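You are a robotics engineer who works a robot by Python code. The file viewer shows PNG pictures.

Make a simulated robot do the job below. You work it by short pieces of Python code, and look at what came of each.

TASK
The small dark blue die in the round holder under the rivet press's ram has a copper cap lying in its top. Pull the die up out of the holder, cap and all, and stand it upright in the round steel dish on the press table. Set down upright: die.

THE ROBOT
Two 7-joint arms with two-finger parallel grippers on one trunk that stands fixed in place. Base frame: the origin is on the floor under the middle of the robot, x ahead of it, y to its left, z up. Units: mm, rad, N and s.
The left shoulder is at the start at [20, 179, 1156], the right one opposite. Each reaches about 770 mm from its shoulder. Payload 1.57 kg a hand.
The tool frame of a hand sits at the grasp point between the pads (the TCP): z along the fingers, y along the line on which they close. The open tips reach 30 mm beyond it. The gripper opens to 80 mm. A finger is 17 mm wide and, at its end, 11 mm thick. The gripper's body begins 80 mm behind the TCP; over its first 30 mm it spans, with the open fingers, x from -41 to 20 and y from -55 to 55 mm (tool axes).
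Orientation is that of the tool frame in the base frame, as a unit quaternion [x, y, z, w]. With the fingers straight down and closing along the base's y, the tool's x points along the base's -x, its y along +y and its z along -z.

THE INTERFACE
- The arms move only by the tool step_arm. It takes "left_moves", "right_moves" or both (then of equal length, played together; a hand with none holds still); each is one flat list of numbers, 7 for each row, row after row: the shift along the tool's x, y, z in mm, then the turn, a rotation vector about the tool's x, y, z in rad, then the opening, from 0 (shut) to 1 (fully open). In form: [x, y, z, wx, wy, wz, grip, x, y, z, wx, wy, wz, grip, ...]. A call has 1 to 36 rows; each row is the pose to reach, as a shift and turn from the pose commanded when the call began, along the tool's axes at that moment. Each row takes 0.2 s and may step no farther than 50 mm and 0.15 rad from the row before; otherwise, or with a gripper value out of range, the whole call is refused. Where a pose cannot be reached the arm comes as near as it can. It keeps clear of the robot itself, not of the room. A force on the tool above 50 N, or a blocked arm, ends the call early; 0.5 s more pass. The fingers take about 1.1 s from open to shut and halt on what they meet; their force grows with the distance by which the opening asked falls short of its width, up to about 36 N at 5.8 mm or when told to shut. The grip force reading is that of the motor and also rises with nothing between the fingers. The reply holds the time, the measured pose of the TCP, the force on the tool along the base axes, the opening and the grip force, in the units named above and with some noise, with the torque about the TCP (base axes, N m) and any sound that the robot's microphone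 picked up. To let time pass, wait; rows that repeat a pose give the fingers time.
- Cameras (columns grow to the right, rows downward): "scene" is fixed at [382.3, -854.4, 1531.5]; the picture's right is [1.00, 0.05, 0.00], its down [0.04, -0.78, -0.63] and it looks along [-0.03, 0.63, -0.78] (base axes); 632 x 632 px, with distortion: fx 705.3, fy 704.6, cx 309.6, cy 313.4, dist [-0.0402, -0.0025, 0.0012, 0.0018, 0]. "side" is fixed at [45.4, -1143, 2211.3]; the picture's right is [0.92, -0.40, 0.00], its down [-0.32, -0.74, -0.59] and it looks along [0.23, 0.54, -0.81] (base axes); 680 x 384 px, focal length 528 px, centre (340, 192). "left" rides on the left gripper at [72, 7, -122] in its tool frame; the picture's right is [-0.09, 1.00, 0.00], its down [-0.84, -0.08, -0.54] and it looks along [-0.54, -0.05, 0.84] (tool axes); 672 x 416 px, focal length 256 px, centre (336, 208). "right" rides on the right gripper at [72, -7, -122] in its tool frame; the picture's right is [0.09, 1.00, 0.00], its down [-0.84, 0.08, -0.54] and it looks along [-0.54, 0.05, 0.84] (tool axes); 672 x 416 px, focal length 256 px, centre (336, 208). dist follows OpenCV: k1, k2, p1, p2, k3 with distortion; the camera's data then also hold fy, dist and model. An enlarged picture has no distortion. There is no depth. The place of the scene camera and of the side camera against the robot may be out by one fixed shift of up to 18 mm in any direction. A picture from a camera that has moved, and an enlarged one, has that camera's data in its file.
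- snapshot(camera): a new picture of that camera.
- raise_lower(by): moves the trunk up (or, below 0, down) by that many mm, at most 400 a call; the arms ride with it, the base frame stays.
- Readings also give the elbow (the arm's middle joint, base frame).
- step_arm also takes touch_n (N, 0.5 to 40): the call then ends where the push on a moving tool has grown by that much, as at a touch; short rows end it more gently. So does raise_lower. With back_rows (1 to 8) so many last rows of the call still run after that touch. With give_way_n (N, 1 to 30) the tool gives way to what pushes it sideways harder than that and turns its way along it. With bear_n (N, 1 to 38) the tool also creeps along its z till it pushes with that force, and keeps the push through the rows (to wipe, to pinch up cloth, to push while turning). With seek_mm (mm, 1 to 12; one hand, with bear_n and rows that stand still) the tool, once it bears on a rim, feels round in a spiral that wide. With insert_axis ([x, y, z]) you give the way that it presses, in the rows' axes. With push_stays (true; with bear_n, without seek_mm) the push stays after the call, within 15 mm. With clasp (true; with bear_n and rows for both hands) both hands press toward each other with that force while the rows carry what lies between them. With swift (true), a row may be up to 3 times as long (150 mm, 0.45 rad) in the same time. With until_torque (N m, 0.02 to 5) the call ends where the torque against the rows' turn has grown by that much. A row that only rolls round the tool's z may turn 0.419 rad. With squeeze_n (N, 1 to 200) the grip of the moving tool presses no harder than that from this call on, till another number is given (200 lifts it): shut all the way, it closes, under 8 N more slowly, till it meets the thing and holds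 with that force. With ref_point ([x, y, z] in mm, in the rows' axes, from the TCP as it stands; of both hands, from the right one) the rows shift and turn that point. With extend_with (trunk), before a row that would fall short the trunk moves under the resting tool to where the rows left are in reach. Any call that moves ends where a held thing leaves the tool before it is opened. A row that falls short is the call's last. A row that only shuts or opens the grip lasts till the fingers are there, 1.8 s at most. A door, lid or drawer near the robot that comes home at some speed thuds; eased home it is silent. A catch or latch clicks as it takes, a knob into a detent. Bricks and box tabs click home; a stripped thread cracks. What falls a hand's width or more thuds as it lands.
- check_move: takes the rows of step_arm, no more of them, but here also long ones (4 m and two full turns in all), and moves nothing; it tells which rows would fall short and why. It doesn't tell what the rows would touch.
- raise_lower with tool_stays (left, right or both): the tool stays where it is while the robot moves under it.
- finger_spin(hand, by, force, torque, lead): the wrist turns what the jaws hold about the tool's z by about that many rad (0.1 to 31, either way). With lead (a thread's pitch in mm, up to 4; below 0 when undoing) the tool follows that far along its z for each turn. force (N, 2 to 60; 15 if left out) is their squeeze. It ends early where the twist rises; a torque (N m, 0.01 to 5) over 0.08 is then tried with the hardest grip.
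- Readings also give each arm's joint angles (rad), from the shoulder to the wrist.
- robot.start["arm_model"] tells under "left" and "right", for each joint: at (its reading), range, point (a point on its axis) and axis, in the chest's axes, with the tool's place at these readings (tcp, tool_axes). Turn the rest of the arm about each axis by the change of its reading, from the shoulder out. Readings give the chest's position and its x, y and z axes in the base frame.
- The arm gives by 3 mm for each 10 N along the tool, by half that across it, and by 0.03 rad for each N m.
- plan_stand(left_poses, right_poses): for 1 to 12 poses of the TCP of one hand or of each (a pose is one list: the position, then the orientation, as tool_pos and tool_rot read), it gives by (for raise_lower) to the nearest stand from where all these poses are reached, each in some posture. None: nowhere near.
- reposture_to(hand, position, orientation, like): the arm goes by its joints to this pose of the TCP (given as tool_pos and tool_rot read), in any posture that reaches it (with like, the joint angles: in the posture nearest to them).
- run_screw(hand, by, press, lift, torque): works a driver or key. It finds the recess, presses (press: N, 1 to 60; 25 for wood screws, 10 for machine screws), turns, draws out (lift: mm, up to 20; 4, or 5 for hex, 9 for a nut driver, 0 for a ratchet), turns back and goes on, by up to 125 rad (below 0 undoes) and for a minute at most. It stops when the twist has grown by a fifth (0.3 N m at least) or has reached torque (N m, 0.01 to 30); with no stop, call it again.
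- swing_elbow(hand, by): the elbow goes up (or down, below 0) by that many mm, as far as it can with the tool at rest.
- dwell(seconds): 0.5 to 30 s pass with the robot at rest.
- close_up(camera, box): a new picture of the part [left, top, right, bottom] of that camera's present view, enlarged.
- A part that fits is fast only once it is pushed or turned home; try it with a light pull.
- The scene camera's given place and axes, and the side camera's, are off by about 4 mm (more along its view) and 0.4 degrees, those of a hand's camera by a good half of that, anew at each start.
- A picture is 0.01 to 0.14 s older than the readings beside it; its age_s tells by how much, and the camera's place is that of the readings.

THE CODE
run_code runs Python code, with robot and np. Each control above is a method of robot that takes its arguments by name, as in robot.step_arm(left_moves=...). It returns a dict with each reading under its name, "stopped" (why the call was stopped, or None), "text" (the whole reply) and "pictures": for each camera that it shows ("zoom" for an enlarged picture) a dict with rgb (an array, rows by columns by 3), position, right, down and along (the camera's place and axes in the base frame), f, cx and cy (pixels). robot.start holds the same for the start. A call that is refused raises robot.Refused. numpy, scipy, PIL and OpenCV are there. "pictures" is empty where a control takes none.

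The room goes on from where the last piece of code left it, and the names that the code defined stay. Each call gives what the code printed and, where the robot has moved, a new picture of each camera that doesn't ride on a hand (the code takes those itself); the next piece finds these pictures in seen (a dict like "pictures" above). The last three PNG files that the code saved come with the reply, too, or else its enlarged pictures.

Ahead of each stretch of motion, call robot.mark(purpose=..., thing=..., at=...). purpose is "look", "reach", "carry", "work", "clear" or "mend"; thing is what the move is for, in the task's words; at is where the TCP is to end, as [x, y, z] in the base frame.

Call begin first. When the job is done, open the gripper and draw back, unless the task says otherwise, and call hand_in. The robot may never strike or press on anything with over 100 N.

Request:
begin()

```text
The code runs in /workdir/runs/start0.
t: 0.0
left_tool_pos: [397.2, -58.1, 1189.6]
left_tool_rot: [-0.001, 1.0, 0.001, 0.0]
left_ft_force: [0.7, 0.6, -1.4]
left_wrist_torque: [0.02, -0.03, 0.0]
left_width: 79.9
left_finger_force: 0.1
left_joint angles: [2.019, 0.026, -1.347, 1.098, -1.251, 1.965, -1.955]
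left_elbow: [281.3, 157.8, 1287.0]
right_tool_pos: [269.1, -296.4, 1109.8]
right_tool_rot: [0.0, 1.0, 0.0, 0.0]
right_ft_force: [-0.1, -0.1, -0.7]
right_wrist_torque: [0.01, -0.01, 0.02]
right_width: 80.0
right_finger_force: 0.1
right_joint angles: [2.005, 1.381, -1.41, 2.135, -1.159, 2.011, -2.288]
right_elbow: [91.9, -461.3, 1195.9]
trunk travel left (down, up): [-209.0, 361.0]
chest position: [0.2, 0.0, 1156.7]
chest axes: [[1.0, 0.0002, 0.0], [-0.0002, 1.0, 0.0], [0.0, 0.0, 1.0]]
at 0 s; pictures: scene, side
```

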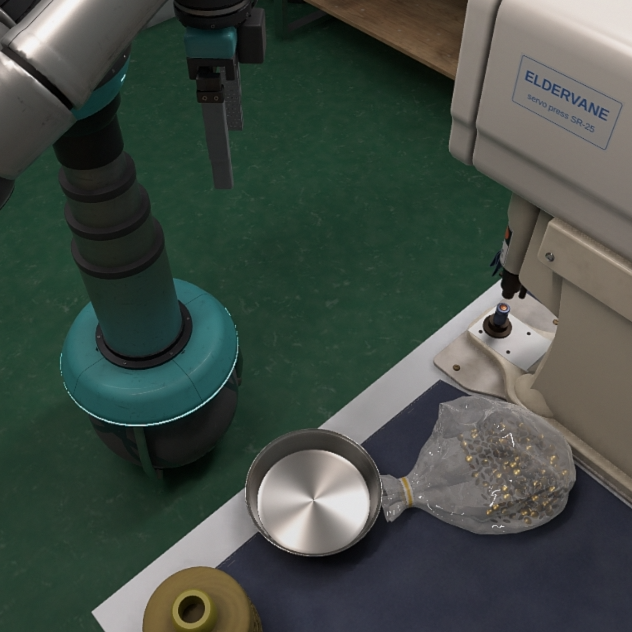

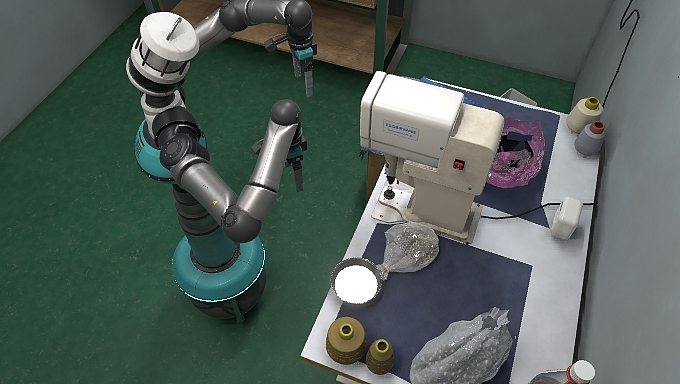

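```python
from PIL import Image
print(robot.start.keys())
print(robot.start['arm_model'])
for k,v in robot.start['pictures'].items():
    print(k,{a:b for a,b in v.items() if a!='rgb'})
z1=robot.close_up(camera='scene',box=[450,255,560,365])
z2=robot.close_up(camera='side',box=[355,155,425,225])
z3=robot.close_up(camera='scene',box=[230,410,400,580])
for i,z in enumerate([z1,z2,z3]):
    p=z['pictures']['zoom']; print({a:b for a,b in p.items() if a!='rgb'},p['rgb'].shape)
    Image.fromarray(p['rgb']).save(f'z{i}.png')
```

```text
dict_keys(['stopped', 'text', 't', 'left_tool_pos', 'left_tool_rot', 'left_ft_force', 'left_wrist_torque', 'left_width', 'left_finger_force', 'left_joint angles', 'left_elbow', 'right_tool_pos', 'right_tool_rot', 'right_ft_force', 'right_wrist_torque', 'right_width', 'right_finger_force', 'right_joint angles', 'right_elbow', 'trunk travel left (down, up)', 'chest position', 'chest axes', 'pictures', 'arm_model'])
{'left': {'at': [2.01952, 0.02583, -1.34809, 1.09711, -1.25123, 1.96559, -1.9539], 'range': [[-1.15192, 2.96706], [-0.40143, 2.56563], [-2.56563, 2.56563], [0.03491, 2.51327], [-2.86234, 2.86234], [-2.00713, 2.00713], [-3.00197, 3.00197]], 'point': [[20.0, 113.2, 0.0], [20.0, 179.2, 0.0], [98.7, 181.5, 37.9], [280.2, 159.1, 132.2], [333.6, 98.8, 173.5], [396.8, -57.7, 243.8], [396.8, -57.7, 188.8]], 'axis': [[0.0, -1.0, 0.0], [-0.4338, 0.0, 0.901], [-0.9007, -0.0258, -0.4337], [0.4283, -0.2208, -0.8763], [-0.3458, 0.8559, -0.3846], [0.9272, 0.3747, 0.0002], [-0.0002, 0.0, 1.0]], 'slides': [False, False, False, False, False, False, False], 'tcp': [396.8, -57.7, 33.8], 'tool_axes': [[-1.0, -0.0009, -0.0002], [-0.0009, 1.0, 0.0], [0.0002, 0.0, -1.0]]}, 'right': {'at': [2.00503, 1.38073, -1.40953, 2.13489, -1.1582, 2.00992, -2.2876], 'range':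 [[-1.15192, 2.96706], [-0.40143, 2.56563], [-2.56563, 2.56563], [0.03491, 2.51327], [-2.86234, 2.86234], [-2.00713, 2.00713], [-3.00197, 3.00197]], 'point': [[20.0, -113.2, 0.0], [20.0, -179.2, 0.0], [35.0, -265.0, 6.9], [92.9, -459.9, 38.8], [160.4, -421.9, 85.7], [269.1, -297.1, 163.4], [269.1, -297.1, 108.4]], 'axis': [[0.0, -1.0, 0.0], [0.4207, 0.0, -0.9072], [0.1713, -0.982, 0.0794], [-0.5582, -0.0303, 0.8291], [0.5945, 0.6825, 0.4252], [-0.7541, 0.6568, 0.0], [0.0, 0.0, -1.0]], 'slides': [False, False, False, False, False, False, False], 'tcp': [269.1, -297.1, -46.6], 'tool_axes': [[-1.0, -0.0003, 0.0], [-0.0003, 1.0, 0.0], [0.0, 0.0, -1.0]]}}
scene {'position': array([ 382.3, -854.4, 1531.5]), 'right': array([0.9989, 0.0463, 0.    ]), 'down': array([ 0.036 , -0.7765, -0.6291]), 'along': array([-0.0291,  0.6284, -0.7773]), 'f': 705.3, 'cx': 309.6, 'cy': 313.4, 'fy': 704.6, 'dist': array([-0.0402, -0.0025,  0.0012,  0.0018,  0.    ]), 'model': 'radial', 'age_s': 0.08}
right {'position': array([ 196.8, -303.5, 1230.7]), 'right': array([-9.250e-02,  9.957e-01, -1.000e-04]), 'down': array([0.8368, 0.0778, 0.5421]), 'along': array([ 0.5398,  0.0501, -0.8404]), 'f': 256.1, 'cx': 336.0, 'cy': 208.0, 'age_s': 0.03}
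left {'position': array([ 323.8,  -51.5, 1311.5]), 'right': array([ 9.050e-02,  9.958e-01, -1.000e-04]), 'down': array([ 0.8373, -0.0761,  0.5414]), 'along': array([ 0.5392, -0.049 , -0.8408]), 'f': 256.1, 'cx': 336.0, 'cy': 208.0, 'age_s': 0.056}
side {'position': array([   45.4, -1143. ,  2211.3]), 'right': array([ 0.9175, -0.3977,  0.    ]), 'down': array([-0.3217, -0.7421, -0.588 ]), 'along': array([ 0.2339,  0.5395, -0.8089]), 'f': 527.5, 'cx': 340.0, 'cy': 192.0, 'age_s': 0.092}
{'position': array([ 382.3, -854.4, 1531.5]), 'right': array([0.9989, 0.0463, 0.    ]), 'down': array([ 0.036 , -0.7765, -0.6291]), 'along': array([-0.0291,  0.6284, -0.7773]), 'f': 4020.9, 'cx': -800.9, 'cy': 336.1, 'age_s': 0.08} (632, 632, 3)
{'position': array([   45.4, -1143. ,  2211.3]), 'right': array([ 0.9175, -0.3977,  0.    ]), 'down': array([-0.3217, -0.7421, -0.588 ]), 'along': array([ 0.2339,  0.5395, -0.8089]), 'f': 2893.8, 'cx': 65.7, 'cy': 203.0, 'age_s': 0.092} (384, 680, 3)
{'position': array([ 382.3, -854.4, 1531.5]), 'right': array([0.9989, 0.0463, 0.    ]), 'down': array([ 0.036 , -0.7765, -0.6291]), 'along': array([-0.0291,  0.6284, -0.7773]), 'f': 2598.1, 'cx': 296.7, 'cy': -356.4, 'age_s': 0.08} (632, 632, 3)
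at 0 s; pictures: z0.png, z1.png, z2.png
```

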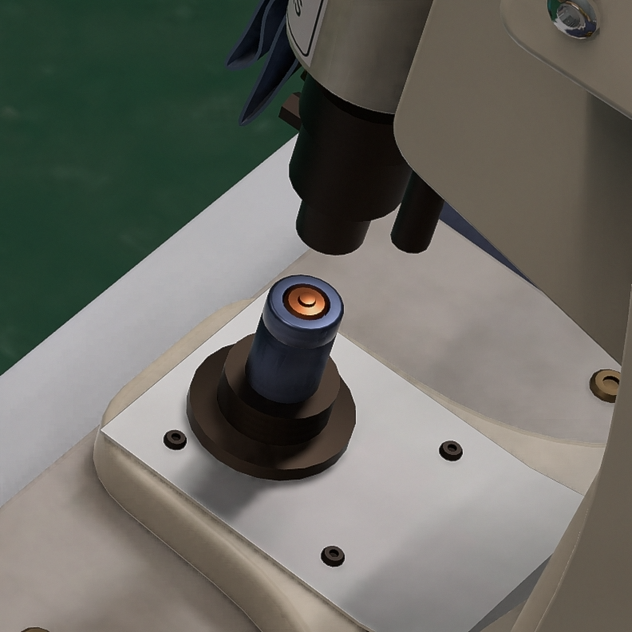

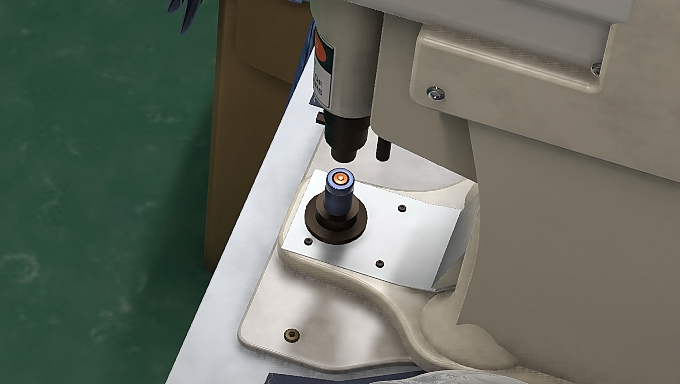

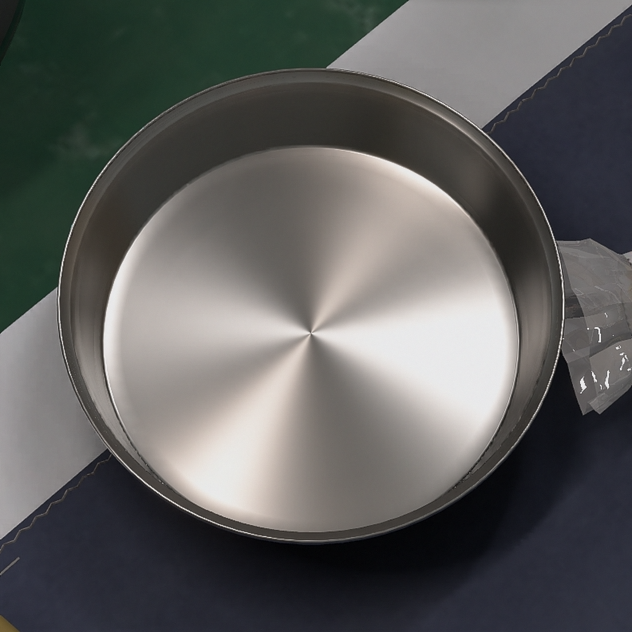

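```python
Z1,Z2,Z3=[z['pictures']['zoom'] for z in (z1,z2,z3)]
z4=robot.close_up(camera='side',box=[320,250,395,320]); Z4=z4['pictures']['zoom']
Image.fromarray(Z4['rgb']).save('z3.png')
print({a:b for a,b in Z4.items() if a!='rgb'})
S=robot.start['pictures']
Image.fromarray(S['left']['rgb']).resize((1344,832),Image.LANCZOS).save('l.png')
Image.fromarray(S['right']['rgb']).resize((1344,832),Image.LANCZOS).save('r.png')
```

```text
{'position': array([   45.4, -1143. ,  2211.3]), 'right': array([ 0.9175, -0.3977,  0.    ]), 'down': array([-0.3217, -0.7421, -0.588 ]), 'along': array([ 0.2339,  0.5395, -0.8089]), 'f': 2893.8, 'cx': 244.0, 'cy': -318.2, 'age_s': 0.092}
at 0 s; pictures: z3.png, l.png, r.png
```

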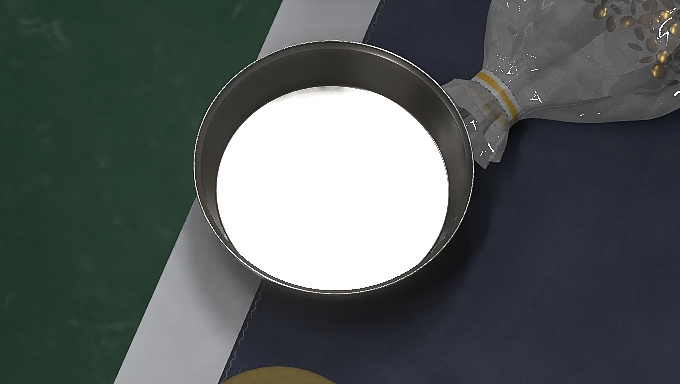

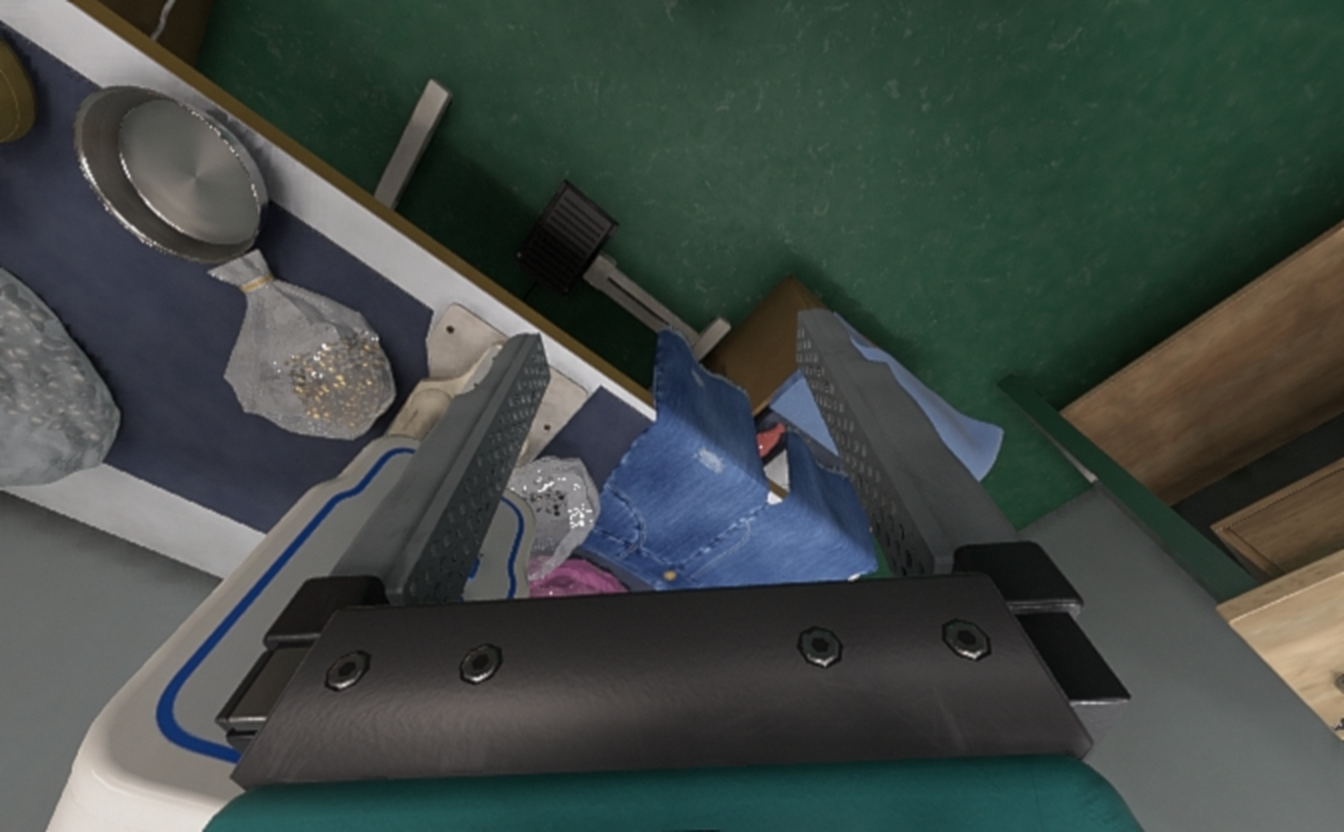

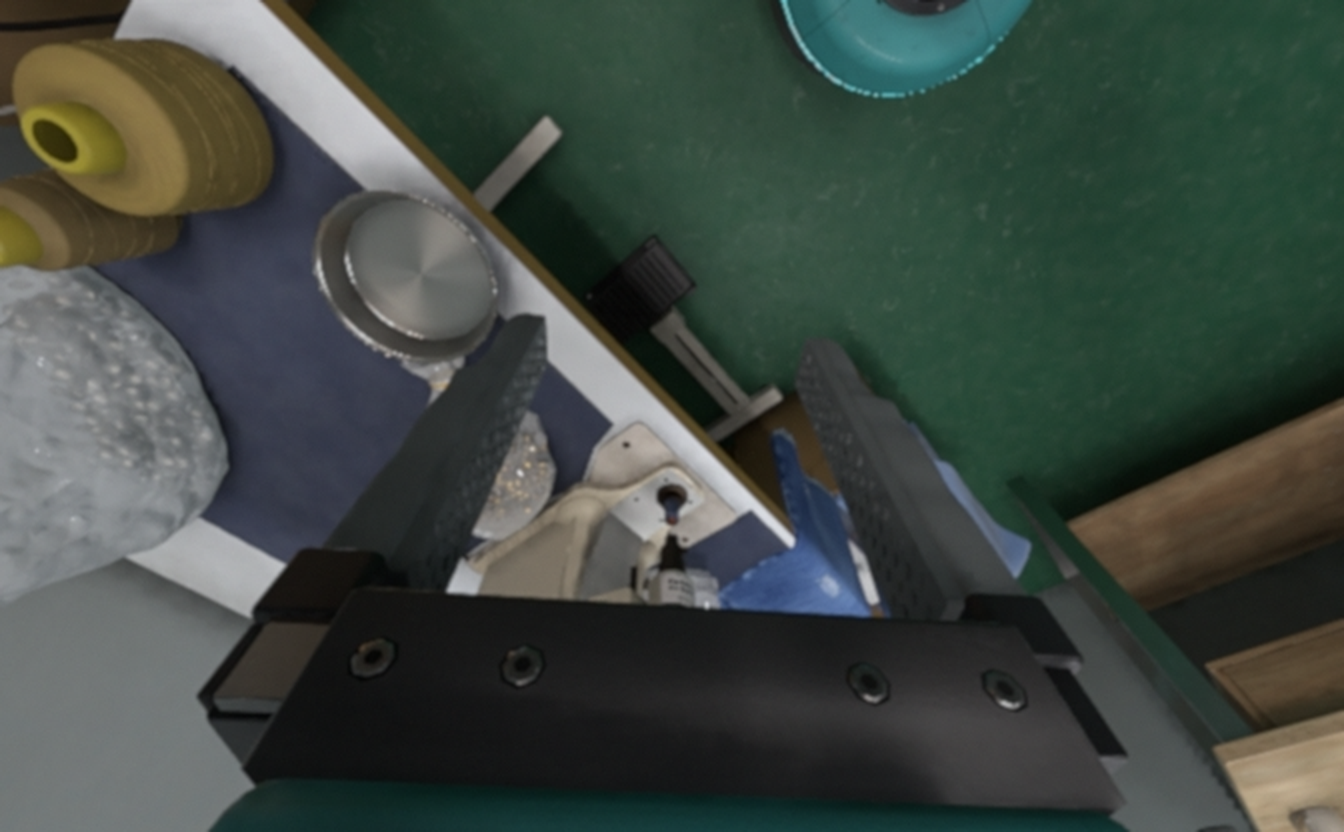

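```python
import cv2
def ray(p,u,v):
    fy=p.get('fy',p['f'])
    x=(u-p['cx'])/p['f']; y=(v-p['cy'])/fy
    if 'dist' in p:
        K=np.array([[p['f'],0,p['cx']],[0,fy,p['cy']],[0,0,1]])
        x,y=cv2.undistortPoints(np.array([[[u,v]]],float),K,np.array(p['dist'],float))[0,0]
    d=p['along']+x*p['right']+y*p['down']
    return np.array(p['position'],float),d/np.linalg.norm(d)
def tri(*obs):
    A=np.zeros((3,3));b=np.zeros(3);R=[]
    for p,u,v in obs:
        o,d=ray(p,u,v);M=np.eye(3)-np.outer(d,d);A+=M;b+=M@o;R.append((o,M))
    X=np.linalg.solve(A,b)
    return X.round(1),[round(float(np.linalg.norm(M@(X-o))),1) for o,M in R]
def onz(p,u,v,z):
    o,d=ray(p,u,v);return (o+d*(z-o[2])/d[2]).round(1)
def proj(p,X):
    r=np.array(X,float)-p['position'];w=r@p['along']
    x=r@p['right']/w;y=r@p['down']/w
    if 'dist' in p:
        k1,k2,p1,p2,k3=p['dist'];r2=x*x+y*y;s=1+k1*r2+k2*r2*r2
        x,y=x*s+2*p1*x*y+p2*(r2+2*x*x),y*s+p1*(r2+2*y*y)+2*p2*x*y
    return np.stack([p['cx']+p['f']*x,p['cy']+p.get('fy',p['f'])*y],-1)
def zoom(cam,box,name):
    p=robot.close_up(camera=cam,box=box)['pictures']['zoom'];Image.fromarray(p['rgb']).save(name);return p
R1=zoom('right',[280,200,392,310],'r1.png')
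R2=zoom('right',[145,85,265,195],'r2.png')
L2=zoom('left',[25,30,145,140],'l2.png')
print('cap',tri((Z1,307,299),(Z2,340.5,178)))
print('screw',tri((Z1,175,438),(Z2,308,241)),tri((Z1,333,555),(Z2,380,263.5)),tri((Z1,451,450),(Z2,402,208)))
print('dish',tri((Z3,311,333),(Z4,332,189)))
```

```text
cap (array([ 601.1, -273.1,  837.6]), [2.4, 2.4])
screw (array([ 580. , -278.8,  792.5]), [2.2, 2.2]) (array([ 611.7, -311.4,  793.6]), [2.2, 2.2]) (array([ 641.5, -282.3,  796.8]), [2.3, 2.3])
dish (array([ 370.9, -512.8,  766.7]), [0.7, 0.7])
at 0 s; pictures: r1.png, r2.png, l2.png
```

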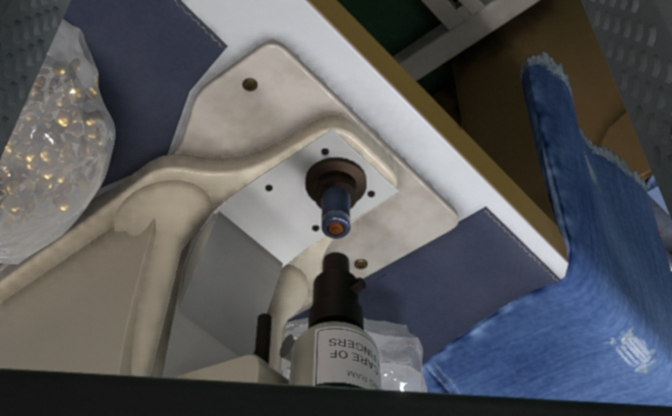

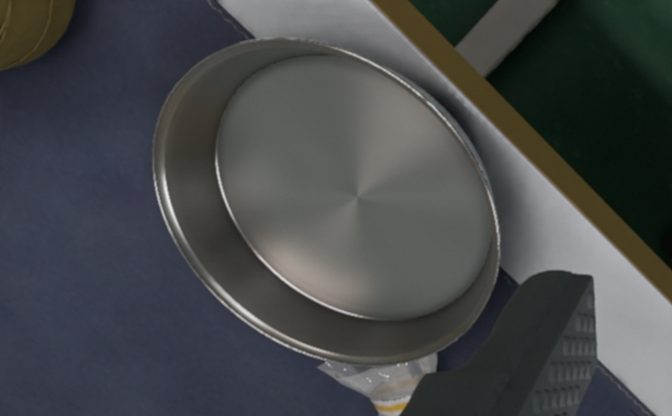

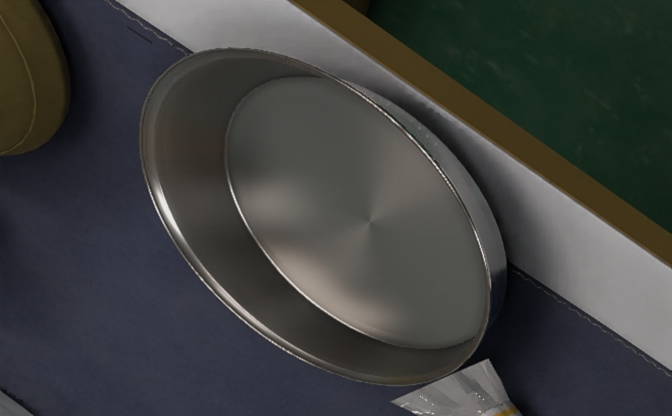

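```python
L1=zoom('left',[195,140,307,230],'l1.png')
Z5=zoom('scene',[165,90,275,200],'z5.png')
Z6=zoom('scene',[420,200,632,412],'z6.png')
print('cap',tri((Z1,307,299),(Z2,340.5,178),(R1,336,228)))
print('dish',tri((R2,358,199),(L2,370,221)),tri((Z3,311,333),(R2,358,199),(L2,370,221)))
```

```text
cap (array([ 605.1, -262.8,  819.4]), [6.0, 1.1, 6.4])
dish (array([ 356.6, -510.5,  779.8]), [2.3, 2.3]) (array([ 362.7, -515.4,  771.6]), [8.4, 1.3, 7.2])
at 0 s; pictures: l1.png, z5.png, z6.png
```

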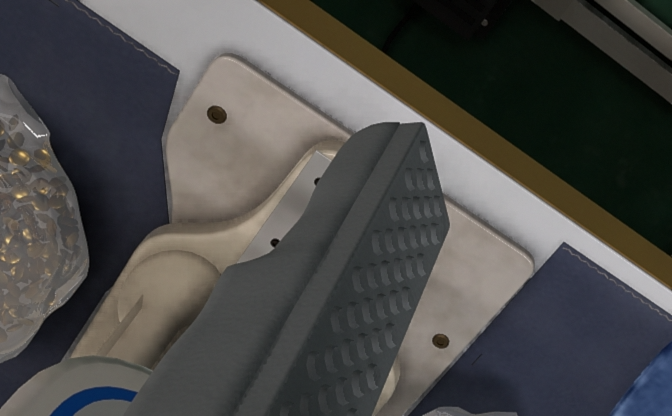

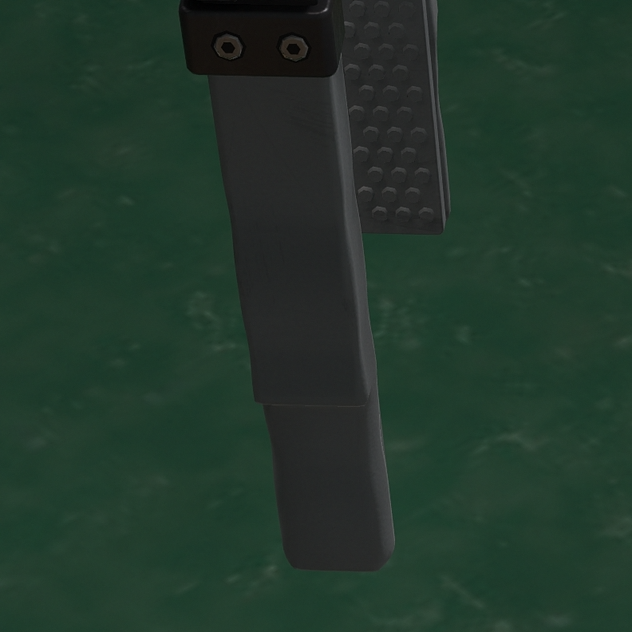

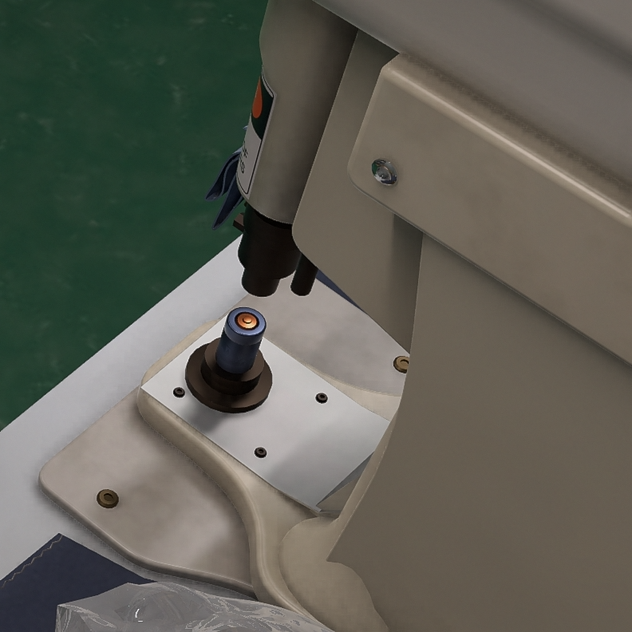

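```python
from scipy.optimize import least_squares
from scipy.spatial.transform import Rotation as Rot
print(proj(Z5,[277.6,-256.4,1079.8]),proj(Z5,[269.1,-347.4,1079.8]))
Z7=zoom('side',[262,55,342,205],'z7.png')
print(proj(Z7,[269.1,-347.4,1079.8]),proj(Z7,[397.2,-109.1,1159.6]))
def adj(p,dt,dr):
    q=dict(p);R=Rot.from_rotvec(dr).as_matrix()
    q['position']=p['position']+dt
    for k in('right','down','along'):q[k]=R@p[k]
    return q
obs={
'cap':[('scene',Z1,307,299),('side',Z2,340.5,178),('right',R1,336,228)],
'A':[('scene',Z1,175,438),('side',Z2,308,241),('right',R1,325,151.5)],
'B':[('scene',Z1,333,555),('side',Z2,380,263.5),('right',R1,269,188),('left',L1,275,243)],
'C':[('scene',Z1,451,450),('side',Z2,402,208),('right',R1,315,228)],
'bn':[('scene',Z6,108,497),('side',Z2,292,335),('right',R1,250,84.5),('left',L1,217,115)],
'bf':[('scene',Z1,609,383),('right',R1,361,263.5),('left',L1,440.5,341)],
'dish':[('scene',Z3,311,333),('right',R2,358,199),('left',L2,370,221)],
'cloth':[('scene',Z6,59,534),('side',Z2,270,373),('right',R1,227,47),('left',L1,180,71)],
'cloth2':[('right',R1,486,206),('left',L1,564,241)],
}
names=list(obs);cams=['scene','side','right','left']
X0=np.array([tri(*[(p,u,v) for c,p,u,v in obs[n]])[0] for n in names])
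def unpack(x):
    C={c:(x[6*i:6*i+3]+(x[24:27] if i<2 else 0),x[6*i+3:6*i+6]) for i,c in enumerate(cams)}
    return C,x[27:].reshape(-1,3)
def res(x):
    C,X=unpack(x);r=[]
    for n,P in zip(names,X):
        for c,p,u,v in obs[n]:
            r+=list((proj(adj(p,*C[c]),P)-[u,v])/1.0)
    r+=list((proj(adj(Z5,*C['scene']),[277.6,-256.4,1079.8])-[442,233])/8)
    for i in range(4):
        r+=list(x[6*i:6*i+3]/(3 if i<2 else 1.7))+list(x[6*i+3:6*i+6]/(0.005 if i<2 else 0.003))
    r+=list(x[24:27]/9)
    return np.array(r)
sol=least_squares(res,np.r_[np.zeros(27),X0.ravel()])
CAL,X=unpack(sol.x);print(sol.cost,CAL)
for n,P in zip(names,X):print(n,P.round(1))
print(res(sol.x).round(1))
```

```text
[406.33958329 269.56952728] [295.34923032 601.94874547]
[329.82894589 353.54514808] [357.22003482 113.34510366]
5.99045115508543 {'scene': (array([ -7.50799946,   4.47447793, -11.04104314]), array([-0.0012291 ,  0.00407409, -0.00081061])), 'side': (array([-6.88266185,  4.09019429, -9.52574568]), array([ 0.00052739,  0.00046724, -0.00075272])), 'right': (array([-0.23282863, -0.12406763,  0.21653311]), array([ 0.00077826, -0.00074657, -0.00272945])), 'left': (array([1.84724009, 0.19020652, 0.11269424]), array([-0.00084548, -0.00194929,  0.00488253]))}
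cap [ 593.6 -267.4  824.4]
A [ 570.9 -276.3  783.6]
B [ 602.7 -308.3  783.9]
C [ 633.7 -277.3  783.9]
bn [ 537.9 -323.7  767.4]
bf [ 679.9 -242.9  767.7]
dish [ 360.8 -516.   772.1]
cloth [ 516.8 -338.5  759.6]
cloth2 [ 626.8 -165.9  760.7]
[-0.2  0.3  0.1 -0.4  0.3  0.5  0.  -0.1  0.1  0.  -0.1 -0.2 -0.  -0.1
 -0.1  0.1 -0.5 -0.1  0.3  0.1  0.  -0.1  0.1  0.2 -0.  -0.1 -0.2  0.3
 -0.2 -0.2 -0.1  0.6  0.1 -0.2  0.  -0.  -0.2  0.2  0.1 -0.3 -0.2  0.
  0.3 -0.3 -0.2  0.6  0.5 -0.3 -0.   0.2  0.1 -0.6 -0.2 -0.   0.  -0.1
 -0.   0.   0.7 -0.1 -0.2  0.1 -0.4 -0.2  0.8 -0.2 -0.   0.   0.1  0.1
  0.1 -0.2 -0.1 -0.1  0.1  0.3 -0.2 -0.9  1.1  0.1  0.1 -0.3 -0.6  1.6
 -0.8  0.5 -1.1]
at 0 s; pictures: z7.png
```

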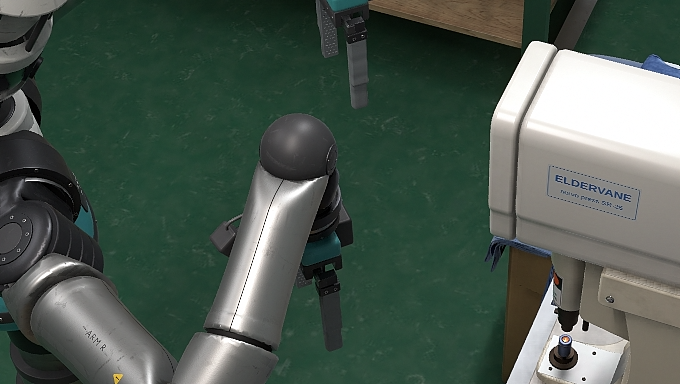

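```python
cZ1=adj(Z1,*CAL['scene']);cZ3=adj(Z3,*CAL['scene']);cZ6=adj(Z6,*CAL['scene']);cS=adj(S['scene'],*CAL['scene'])
cZ2=adj(Z2,*CAL['side']);cZ4=adj(Z4,*CAL['side']);cZ7=adj(Z7,*CAL['side']);cD=adj(S['side'],*CAL['side'])
cR1=adj(R1,*CAL['right']);cR2=adj(R2,*CAL['right']);cR=adj(S['right'],*CAL['right']);cL2=adj(L2,*CAL['left']);cL=adj(S['left'],*CAL['left'])
def circ(c,r,n=200):
    t=np.linspace(0,2*np.pi,n);return np.array(c,float)+r*np.stack([np.cos(t),np.sin(t),0*t],1)
def fitc(pts,c0,r0,fixxy=False):
    def f(x):
        c=np.r_[c0[:2],x[2]] if fixxy else x[:3]
        out=[]
        for p,L in pts:
            for u,v in L:
                o,d=ray(p,u,v);P=o+d*(c[2]-o[2])/d[2]
                out.append(np.linalg.norm(P[:2]-c[:2])-x[3])
        return out
    s=least_squares(f,np.r_[c0,r0]);return s.x.round(1),np.abs(s.fun).max().round(2)
print('rim',fitc([(cZ3,[(58,315),(310,68),(564,315),(310,544)]),(cZ4,[(194,166),(333,41),(473,166),(333,293)]),(cR2,[(153,165),(275,37),(500,240),(375,365)]),(cL2,[(139,140),(228,47),(400,386)])],[361,-516,800],70))
print('floor',fitc([(cZ3,[(104,340),(310,146),(518,340)]),(cZ4,[(217,188),(333,86),(448,188)]),(cR2,[(216,155),(385,320)]),(cL2,[(226,150),(440,349)])],[361,-516,770],60))
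c=np.array([593.6,-267.4,824])
print('dietop',fitc([(cZ1,[(267,300),(305,275),(344,303),(306,329)]),(cZ2,[(326,179),(354,179),(340,168)])],c,8,True))
print('holdertop',fitc([(cZ1,[(219,375),(333,388),(276,421)]),(cZ2,[(316,204),(359,206),(337,222)])],c-[0,0,25],13,True))
print('flange',fitc([(cZ1,[(188,398),(355,410),(272,469)]),(cZ2,[(305,213),(367,215)])],c-[0,0,35],19,True))
print('diebase',fitc([(cZ1,[(247,372),(282,404),(318,385)]),(cZ2,[(324,205),(337,216),(351,206)])],c-[0,0,25],8,True))
print('ramtip',fitc([(cZ1,[(296,229),(330,254),(363,236)]),(cZ2,[(331,153),(343,163),(356,154)]),(cR1,[(336,252)])],c+[0,0,25],8,True))
print('pin',tri((cZ1,411,238),(cZ2,383,155),(cR1,264,319)))
def overlay(p,circs,name,k=2):
    im=cv2.resize(p['rgb'],None,fx=k,fy=k,interpolation=cv2.INTER_CUBIC)
    im=(255*(im/255.)**0.6).astype(np.uint8)
    for c,r in circs:
        P=(proj(p,circ(c,r))+0.5)*k-0.5
        cv2.polylines(im,[np.round(P*8).astype(np.int32)],True,(0,255,0),1,cv2.LINE_AA,3)
    Image.fromarray(im).save(name)
overlay(cZ1,[],'o1.png')
```

```text
rim (array([ 360.5, -515.8,  801.8,   74.8]), np.float64(1.44))
floor (array([ 360.8, -516.2,  772.7,   63. ]), np.float64(0.88))
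dietop (array([ 593.6, 4983.6,  823.2,    8.2]), np.float64(0.43))
holdertop (array([  593.6, 11070.8,   796. ,    12.8]), np.float64(1.23))
flange (array([   593.6, -13567.8,    786. ,     18.9]), np.float64(0.45))
diebase (array([5.93600e+02, 3.16841e+04, 7.96700e+02, 8.10000e+00]), np.float64(0.39))
ramtip (array([  593.6, -1337.3,   849.2,     7.4]), np.float64(0.82))
pin (array([ 596.4, -304.9,  890.3]), [0.4, 0.3, 0.2])
at 0 s; pictures: o1.png
```

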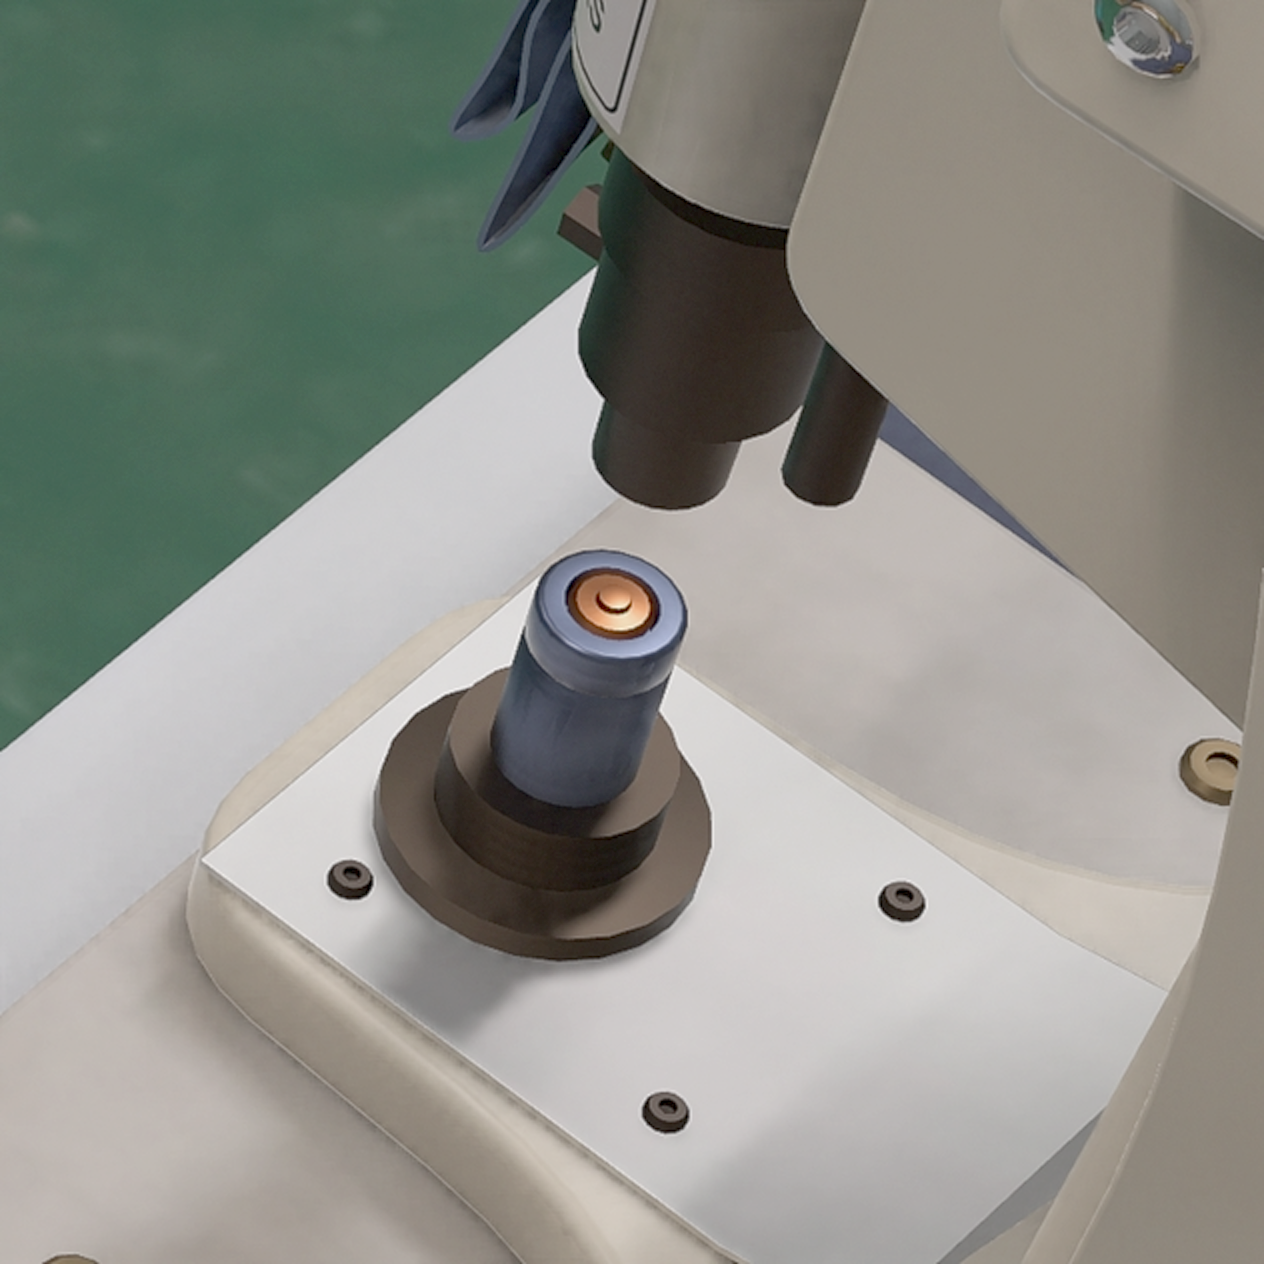

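```python
print('head low front corner',tri((cS,451,152),(cZ7,490,232)))
print('head seam low',tri((cS,472,165),(cZ7,515,240)))
print('label',tri((cS,513,100),(cZ7,546,194)))
def ori(yaw,pitch):
    y,p=np.radians([yaw,pitch])
    z=np.array([np.cos(y)*np.cos(p),np.sin(y)*np.cos(p),-np.sin(p)])
    yy=np.array([-np.sin(y),np.cos(y),0]);x=np.cross(yy,z)
    return Rot.from_matrix(np.stack([x,yy,z],1))
cmdP=np.array(robot.start['right_tool_pos'],float);cmdR=Rot.from_quat(robot.start['right_tool_rot'])
def rows(path):
    out=[]
    for P,R,g in path:
        out+=list(cmdR.inv().apply(P-cmdP))+list((cmdR.inv()*R).as_rotvec())+[g]
    return [float(a) for a in out]
def ease(n):
    t=np.arange(1,n+1)/n;return 0.5-0.5*np.cos(np.pi*t)
def seg(P0,R0,g0,P1,R1,g1,n,s=None):
    dr=(R0.inv()*R1).as_rotvec()
    return [(P0+(P1-P0)*a,R0*Rot.from_rotvec(dr*a),g0+(g1-g0)*a) for a in (ease(n) if s is None else s)]
G=np.array([593.6,-267.4,812.5]);D=np.array([360.8,-516,800.])
for yaw in(-45,-35,-25):
  for pitch in (25,30,35):
    R=ori(yaw,pitch);z=R.apply([0,0,1])
    Pg=G-20*z;Pp=Pg-60*z;Pd=D-20*z
    lin=lambda n:np.arange(1,n+1)/n
    path=seg(cmdP,cmdR,1,Pp,R,.5,14,lin(14))+seg(Pp,R,.5,Pg,R,.5,2,lin(2))+seg(Pg,R,.5,Pp,R,.5,2,lin(2))+seg(Pp,R,.5,Pd+[0,0,50],R,.5,10,lin(10))+[(Pd,R,.5)]
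    r=robot.check_move(right_moves=rows(path));print(yaw,pitch,r['text'])
```

```text
head low front corner (array([ 495.9, -235.6, 1042.1]), [0.7, 0.7])
head seam low (array([ 515.4, -260.1, 1045.2]), [0.6, 0.6])
label (array([ 531.2, -293. , 1147.3]), [1.0, 1.0])
-45 25 right hand would fall short: row 24, 25, 26, 27, 28, 29 (row 24: joint 3, 5 at its end (1 is at the shoulder); short by 25.0 mm and 0.017 rad; another posture of the arm reaches the last pose; with extend_with the robot looks for a place from which the rows are in reach)
-45 30 right hand would fall short: row 25, 26, 27, 28, 29 (row 25: joint 3, 5 at its end (1 is at the shoulder); short by 37.0 mm and 0.017 rad; another posture of the arm reaches the last pose; with extend_with the robot looks for a place from which the rows are in reach)
-45 35 right hand would fall short: row 26, 27, 28, 29 (row 26: joint 3, 5 at its end (1 is at the shoulder); short by 36.0 mm and 0.017 rad; another posture of the arm reaches the last pose; with extend_with the robot looks for a place from which the rows are in reach)
-35 25 right hand would fall short: row 21, 22, 23, 24, 25, 26, 27, 28, 29 (row 21: joint 3, 5 at its end (1 is at the shoulder); short by 10.0 mm and 0.0 rad; another posture of the arm reaches the last pose; with extend_with the robot looks for a place from which the rows are in reach)
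-35 30 right hand would fall short: row 22, 23, 24, 25, 26, 27, 28, 29 (row 22: joint 3, 5 at its end (1 is at the shoulder); short by 14.0 mm and 0.017 rad; another posture of the arm reaches the last pose; with extend_with the robot looks for a place from which the rows are in reach)
-35 35 right hand would fall short: row 23, 24, 25, 26, 27, 28, 29 (row 23: joint 3, 5 at its end (1 is at the shoulder); short by 12.0 mm and 0.017 rad; another posture of the arm reaches the last pose; with extend_with the robot looks for a place from which the rows are in reach)
-25 25 right hand would fall short: row 19, 20, 21, 22, 23, 24, 25, 26, 27, 28, 29 (row 19: joint 3, 5 at its end (1 is at the shoulder); short by 31.0 mm and 0.0 rad; another posture of the arm reaches the last pose; with extend_with the robot looks for a place from which the rows are in reach)
-25 30 right hand would fall short: row 20, 21, 22, 23, 24, 25, 26, 27, 28, 29 (row 20: joint 3, 5 at its end (1 is at the shoulder); short by 32.0 mm and 0.0 rad; another posture of the arm reaches the last pose; with extend_with the robot looks for a place from which the rows are in reach)
-25 35 right hand would fall short: row 21, 22, 23, 24, 25, 26, 27, 28, 29 (row 21: joint 3, 5 at its end (1 is at the shoulder); short by 24.0 mm and 0.017 rad; another posture of the arm reaches the last pose; with extend_with the robot looks for a place from which the rows are in reach)
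at 0 s; pictures: scene, side
```

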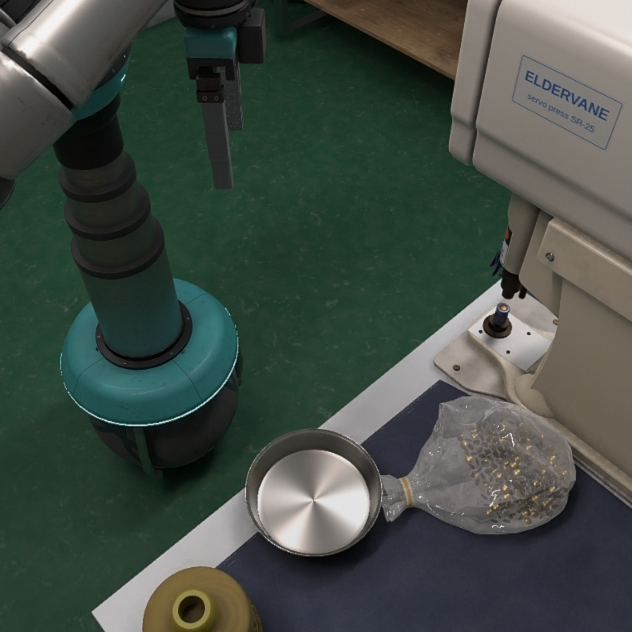

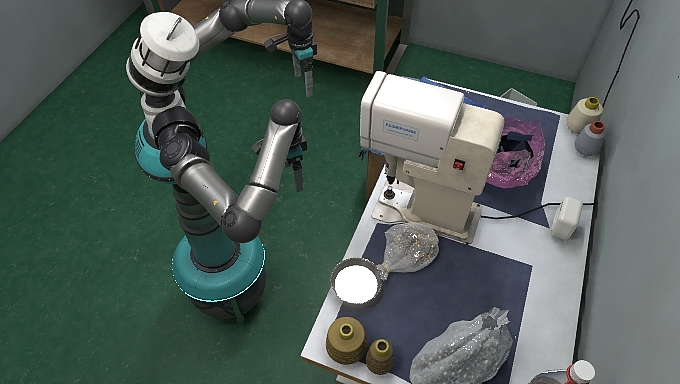

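```python
for yaw,yd in((-45,-60),(-45,-70),(-45,-80),(-45,-90),(-50,-80),(-40,-80)):
  for pitch in (30,35):
    R=ori(yaw,pitch);z=R.apply([0,0,1]);Rd=ori(yd,pitch)
    Pg=G-20*z;Pp=Pg-60*z;Pd=D-20*Rd.apply([0,0,1])
    path=seg(cmdP,cmdR,1,Pp,R,.5,14,lin(14))+seg(Pp,R,.5,Pg,R,.5,2,lin(2))+seg(Pg,R,.5,Pp,R,.5,2,lin(2))+seg(Pp,R,.5,Pd+[0,0,50],Rd,.5,10,lin(10))+[(Pd,Rd,.5),(Pd-60*Rd.apply([0,0,1])+[0,0,20],Rd,.5),(Pd-80*Rd.apply([0,0,1])+[0,0,80],Rd,.5)]
    r=robot.check_move(right_moves=rows(path));print(yaw,yd,pitch,r['text'])
print(r.keys())
AM=robot.start['arm_model']['right']
def fk(q,chest=np.array([0.2,0,1156.7])):
    R=np.eye(3);t=np.zeros(3);pts=[]
    for i in range(7):
        p=np.array(AM['point'][i]);a=np.array(AM['axis'][i]);a=a/np.linalg.norm(a)
        pts.append(R@p+t+chest)
        Ri=Rot.from_rotvec(a*(q[i]-AM['at'][i])).as_matrix()
        t=R@(p-Ri@p)+t;R=R@Ri
    return R@np.array(AM['tcp'])+t+chest,Rot.from_matrix(R@np.array(AM['tool_axes']).T),np.array(pts)
lo,hi=np.array(AM['range']).T
def ik(P,R,q0):
    def f(q):
        p,r,_=fk(q);return np.r_[p-P,300*(R.inv()*r).as_rotvec(),3*(q-q0)]
    return least_squares(f,np.clip(q0,lo+1e-3,hi-1e-3),bounds=(lo,hi)).x
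R=ori(-45,30);z=R.apply([0,0,1]);Rd=ori(-80,30);Pg=G-20*z;Pp=Pg-60*z;Pd=D-20*Rd.apply([0,0,1])
path=seg(cmdP,cmdR,1,Pp,R,.5,14,lin(14))+seg(Pp,R,.5,Pg,R,.5,2,lin(2))+seg(Pg,R,.5,Pp,R,.5,2,lin(2))+seg(Pp,R,.5,Pd+[0,0,50],Rd,.5,10,lin(10))+[(Pd,Rd,.5)]
q=np.array(AM['at'])
for P,R_,g in path:
    q=ik(P,R_,q);p,r,pts=fk(q);print(P.round(),q.round(2),'elb',pts[3].round(),'wr',pts[5].round(),np.linalg.norm(p-P).round(1))
```

```text
-45 -60 30 right hand would fall short: row 28, 29, 30, 31 (row 28: joint 3, 5 at its end (1 is at the shoulder); short by 37.0 mm and 0.017 rad; another posture of the arm reaches the last pose; with extend_with the robot looks for a place from which the rows are in reach)
-45 -60 35 right hand would fall short: row 29, 30 (row 29: joint 3, 5 at its end (1 is at the shoulder); short by 13.0 mm and 0.017 rad; another posture of the arm reaches the last pose; with extend_with the robot looks for a place from which the rows are in reach)
-45 -70 30 every row is in reach
-45 -70 35 every row is in reach
-45 -80 30 every row is in reach
-45 -80 35 every row is in reach
-45 -90 30 every row is in reach
-45 -90 35 every row is in reach
-50 -80 30 every row is in reach
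-50 -80 35 every row is in reach
-40 -80 30 every row is in reach
-40 -80 35 every row is in reach
dict_keys(['stopped', 'text', 'every row is in reach', 'pictures'])
[ 289. -291. 1091.] [ 1.97  1.37 -1.44  2.18 -1.27  1.92 -2.23] elb [  98. -459. 1193.] wr [ 274. -284. 1301.] 0.0
[ 308. -285. 1073.] [ 1.93  1.35 -1.47  2.21 -1.38  1.84 -2.16] elb [ 105. -457. 1191.] wr [ 280. -272. 1281.] 0.0
[ 328. -280. 1055.] [ 1.88  1.32 -1.51  2.24 -1.51  1.77 -2.08] elb [ 114. -455. 1189.] wr [ 286. -258. 1259.] 0.0
[ 348. -274. 1036.] [ 1.83  1.29 -1.55  2.26 -1.64  1.7  -1.99] elb [ 125. -451. 1186.] wr [ 292. -244. 1237.] 0.0
[ 367. -269. 1018.] [ 1.78  1.24 -1.59  2.27 -1.78  1.66 -1.88] elb [ 139. -445. 1182.] wr [ 300. -230. 1213.] 0.0
[ 387. -263. 1000.] [ 1.73  1.18 -1.63  2.26 -1.93  1.62 -1.77] elb [ 156. -438. 1177.] wr [ 308. -215. 1188.] 0.0
[ 407. -257.  981.] [ 1.67  1.11 -1.67  2.23 -2.07  1.6  -1.66] elb [ 173. -428. 1170.] wr [ 317. -199. 1162.] 0.0
[ 427. -252.  963.] [ 1.62  1.04 -1.71  2.19 -2.2   1.6  -1.55] elb [ 192. -416. 1161.] wr [ 328. -184. 1135.] 0.0
[ 446. -246.  944.] [ 1.56  0.96 -1.74  2.12 -2.33  1.6  -1.45] elb [ 210. -402. 1150.] wr [ 339. -168. 1107.] 0.0
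[ 466. -241.  926.] [ 1.51  0.87 -1.78  2.04 -2.45  1.6  -1.36] elb [ 228. -385. 1138.] wr [ 352. -152. 1079.] 0.0
[ 486. -235.  908.] [ 1.46  0.78 -1.81  1.94 -2.55  1.61 -1.27] elb [ 243. -365. 1124.] wr [ 366. -136. 1049.] 0.0
[ 505. -230.  889.] [ 1.4   0.69 -1.83  1.81 -2.63  1.61 -1.19] elb [ 258. -344. 1109.] wr [ 381. -121. 1019.] 0.0
[ 525. -224.  871.] [ 1.35  0.59 -1.85  1.66 -2.71  1.61 -1.12] elb [ 269. -319. 1093.] wr [ 398. -105.  989.] 0.0
[ 545. -218.  852.] [ 1.3   0.48 -1.86  1.48 -2.77  1.59 -1.05] elb [ 278. -290. 1076.] wr [416. -90. 958.] 0.0
[ 563. -237.  838.] [ 1.28  0.47 -1.87  1.36 -2.78  1.48 -1.07] elb [ 278. -288. 1070.] wr [ 434. -108.  943.] 0.0
[ 581. -255.  822.] [ 1.25  0.45 -1.88  1.22 -2.79  1.37 -1.09] elb [ 277. -282. 1062.] wr [ 453. -127.  928.] 0.0
[ 563. -237.  838.] [ 1.28  0.47 -1.87  1.36 -2.78  1.48 -1.07] elb [ 278. -288. 1070.] wr [ 434. -108.  942.] 0.0
[ 545. -218.  852.] [ 1.3   0.48 -1.86  1.48 -2.77  1.59 -1.05] elb [ 278. -290. 1076.] wr [416. -90. 957.] 0.0
[ 526. -246.  853.] [ 1.3   0.56 -1.87  1.56 -2.77  1.64 -1.02] elb [ 269. -311. 1078.] wr [ 405. -110.  958.] 0.0
[ 507. -275.  854.] [ 1.29  0.64 -1.87  1.62 -2.76  1.68 -0.98] elb [ 259. -331. 1080.] wr [ 395. -131.  959.] 0.0
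[ 489. -303.  855.] [ 1.29  0.71 -1.87  1.68 -2.76  1.71 -0.95] elb [ 246. -349. 1083.] wr [ 386. -153.  960.] 0.0
[ 470. -331.  856.] [ 1.29  0.79 -1.87  1.73 -2.75  1.73 -0.92] elb [ 233. -367. 1086.] wr [ 376. -175.  960.] 0.0
[ 451. -359.  856.] [ 1.28  0.87 -1.87  1.77 -2.75  1.74 -0.9 ] elb [ 218. -383. 1089.] wr [ 367. -197.  961.] 0.0
[ 433. -387.  857.] [ 1.28  0.94 -1.88  1.8  -2.74  1.74 -0.88] elb [ 203. -399. 1093.] wr [ 359. -221.  962.] 0.0
[ 414. -415.  858.] [ 1.27  1.02 -1.88  1.82 -2.74  1.74 -0.86] elb [ 186. -412. 1097.] wr [ 350. -244.  963.] 0.0
[ 395. -443.  858.] [ 1.27  1.09 -1.88  1.83 -2.73  1.73 -0.85] elb [ 170. -425. 1102.] wr [ 342. -269.  963.] 0.0
[ 376. -471.  859.] [ 1.27  1.16 -1.88  1.84 -2.72  1.71 -0.84] elb [ 152. -435. 1106.] wr [ 334. -294.  964.] 0.0
[ 358. -499.  860.] [ 1.27  1.23 -1.88  1.83 -2.71  1.68 -0.84] elb [ 136. -444. 1111.] wr [ 326. -320.  965.] 0.0
[ 358. -499.  810.] [ 1.16  1.13 -1.91  1.69 -2.74  1.6  -0.74] elb [ 152. -431. 1089.] wr [ 326. -320.  915.] 0.0
at 0 s; pictures: scene, side
```

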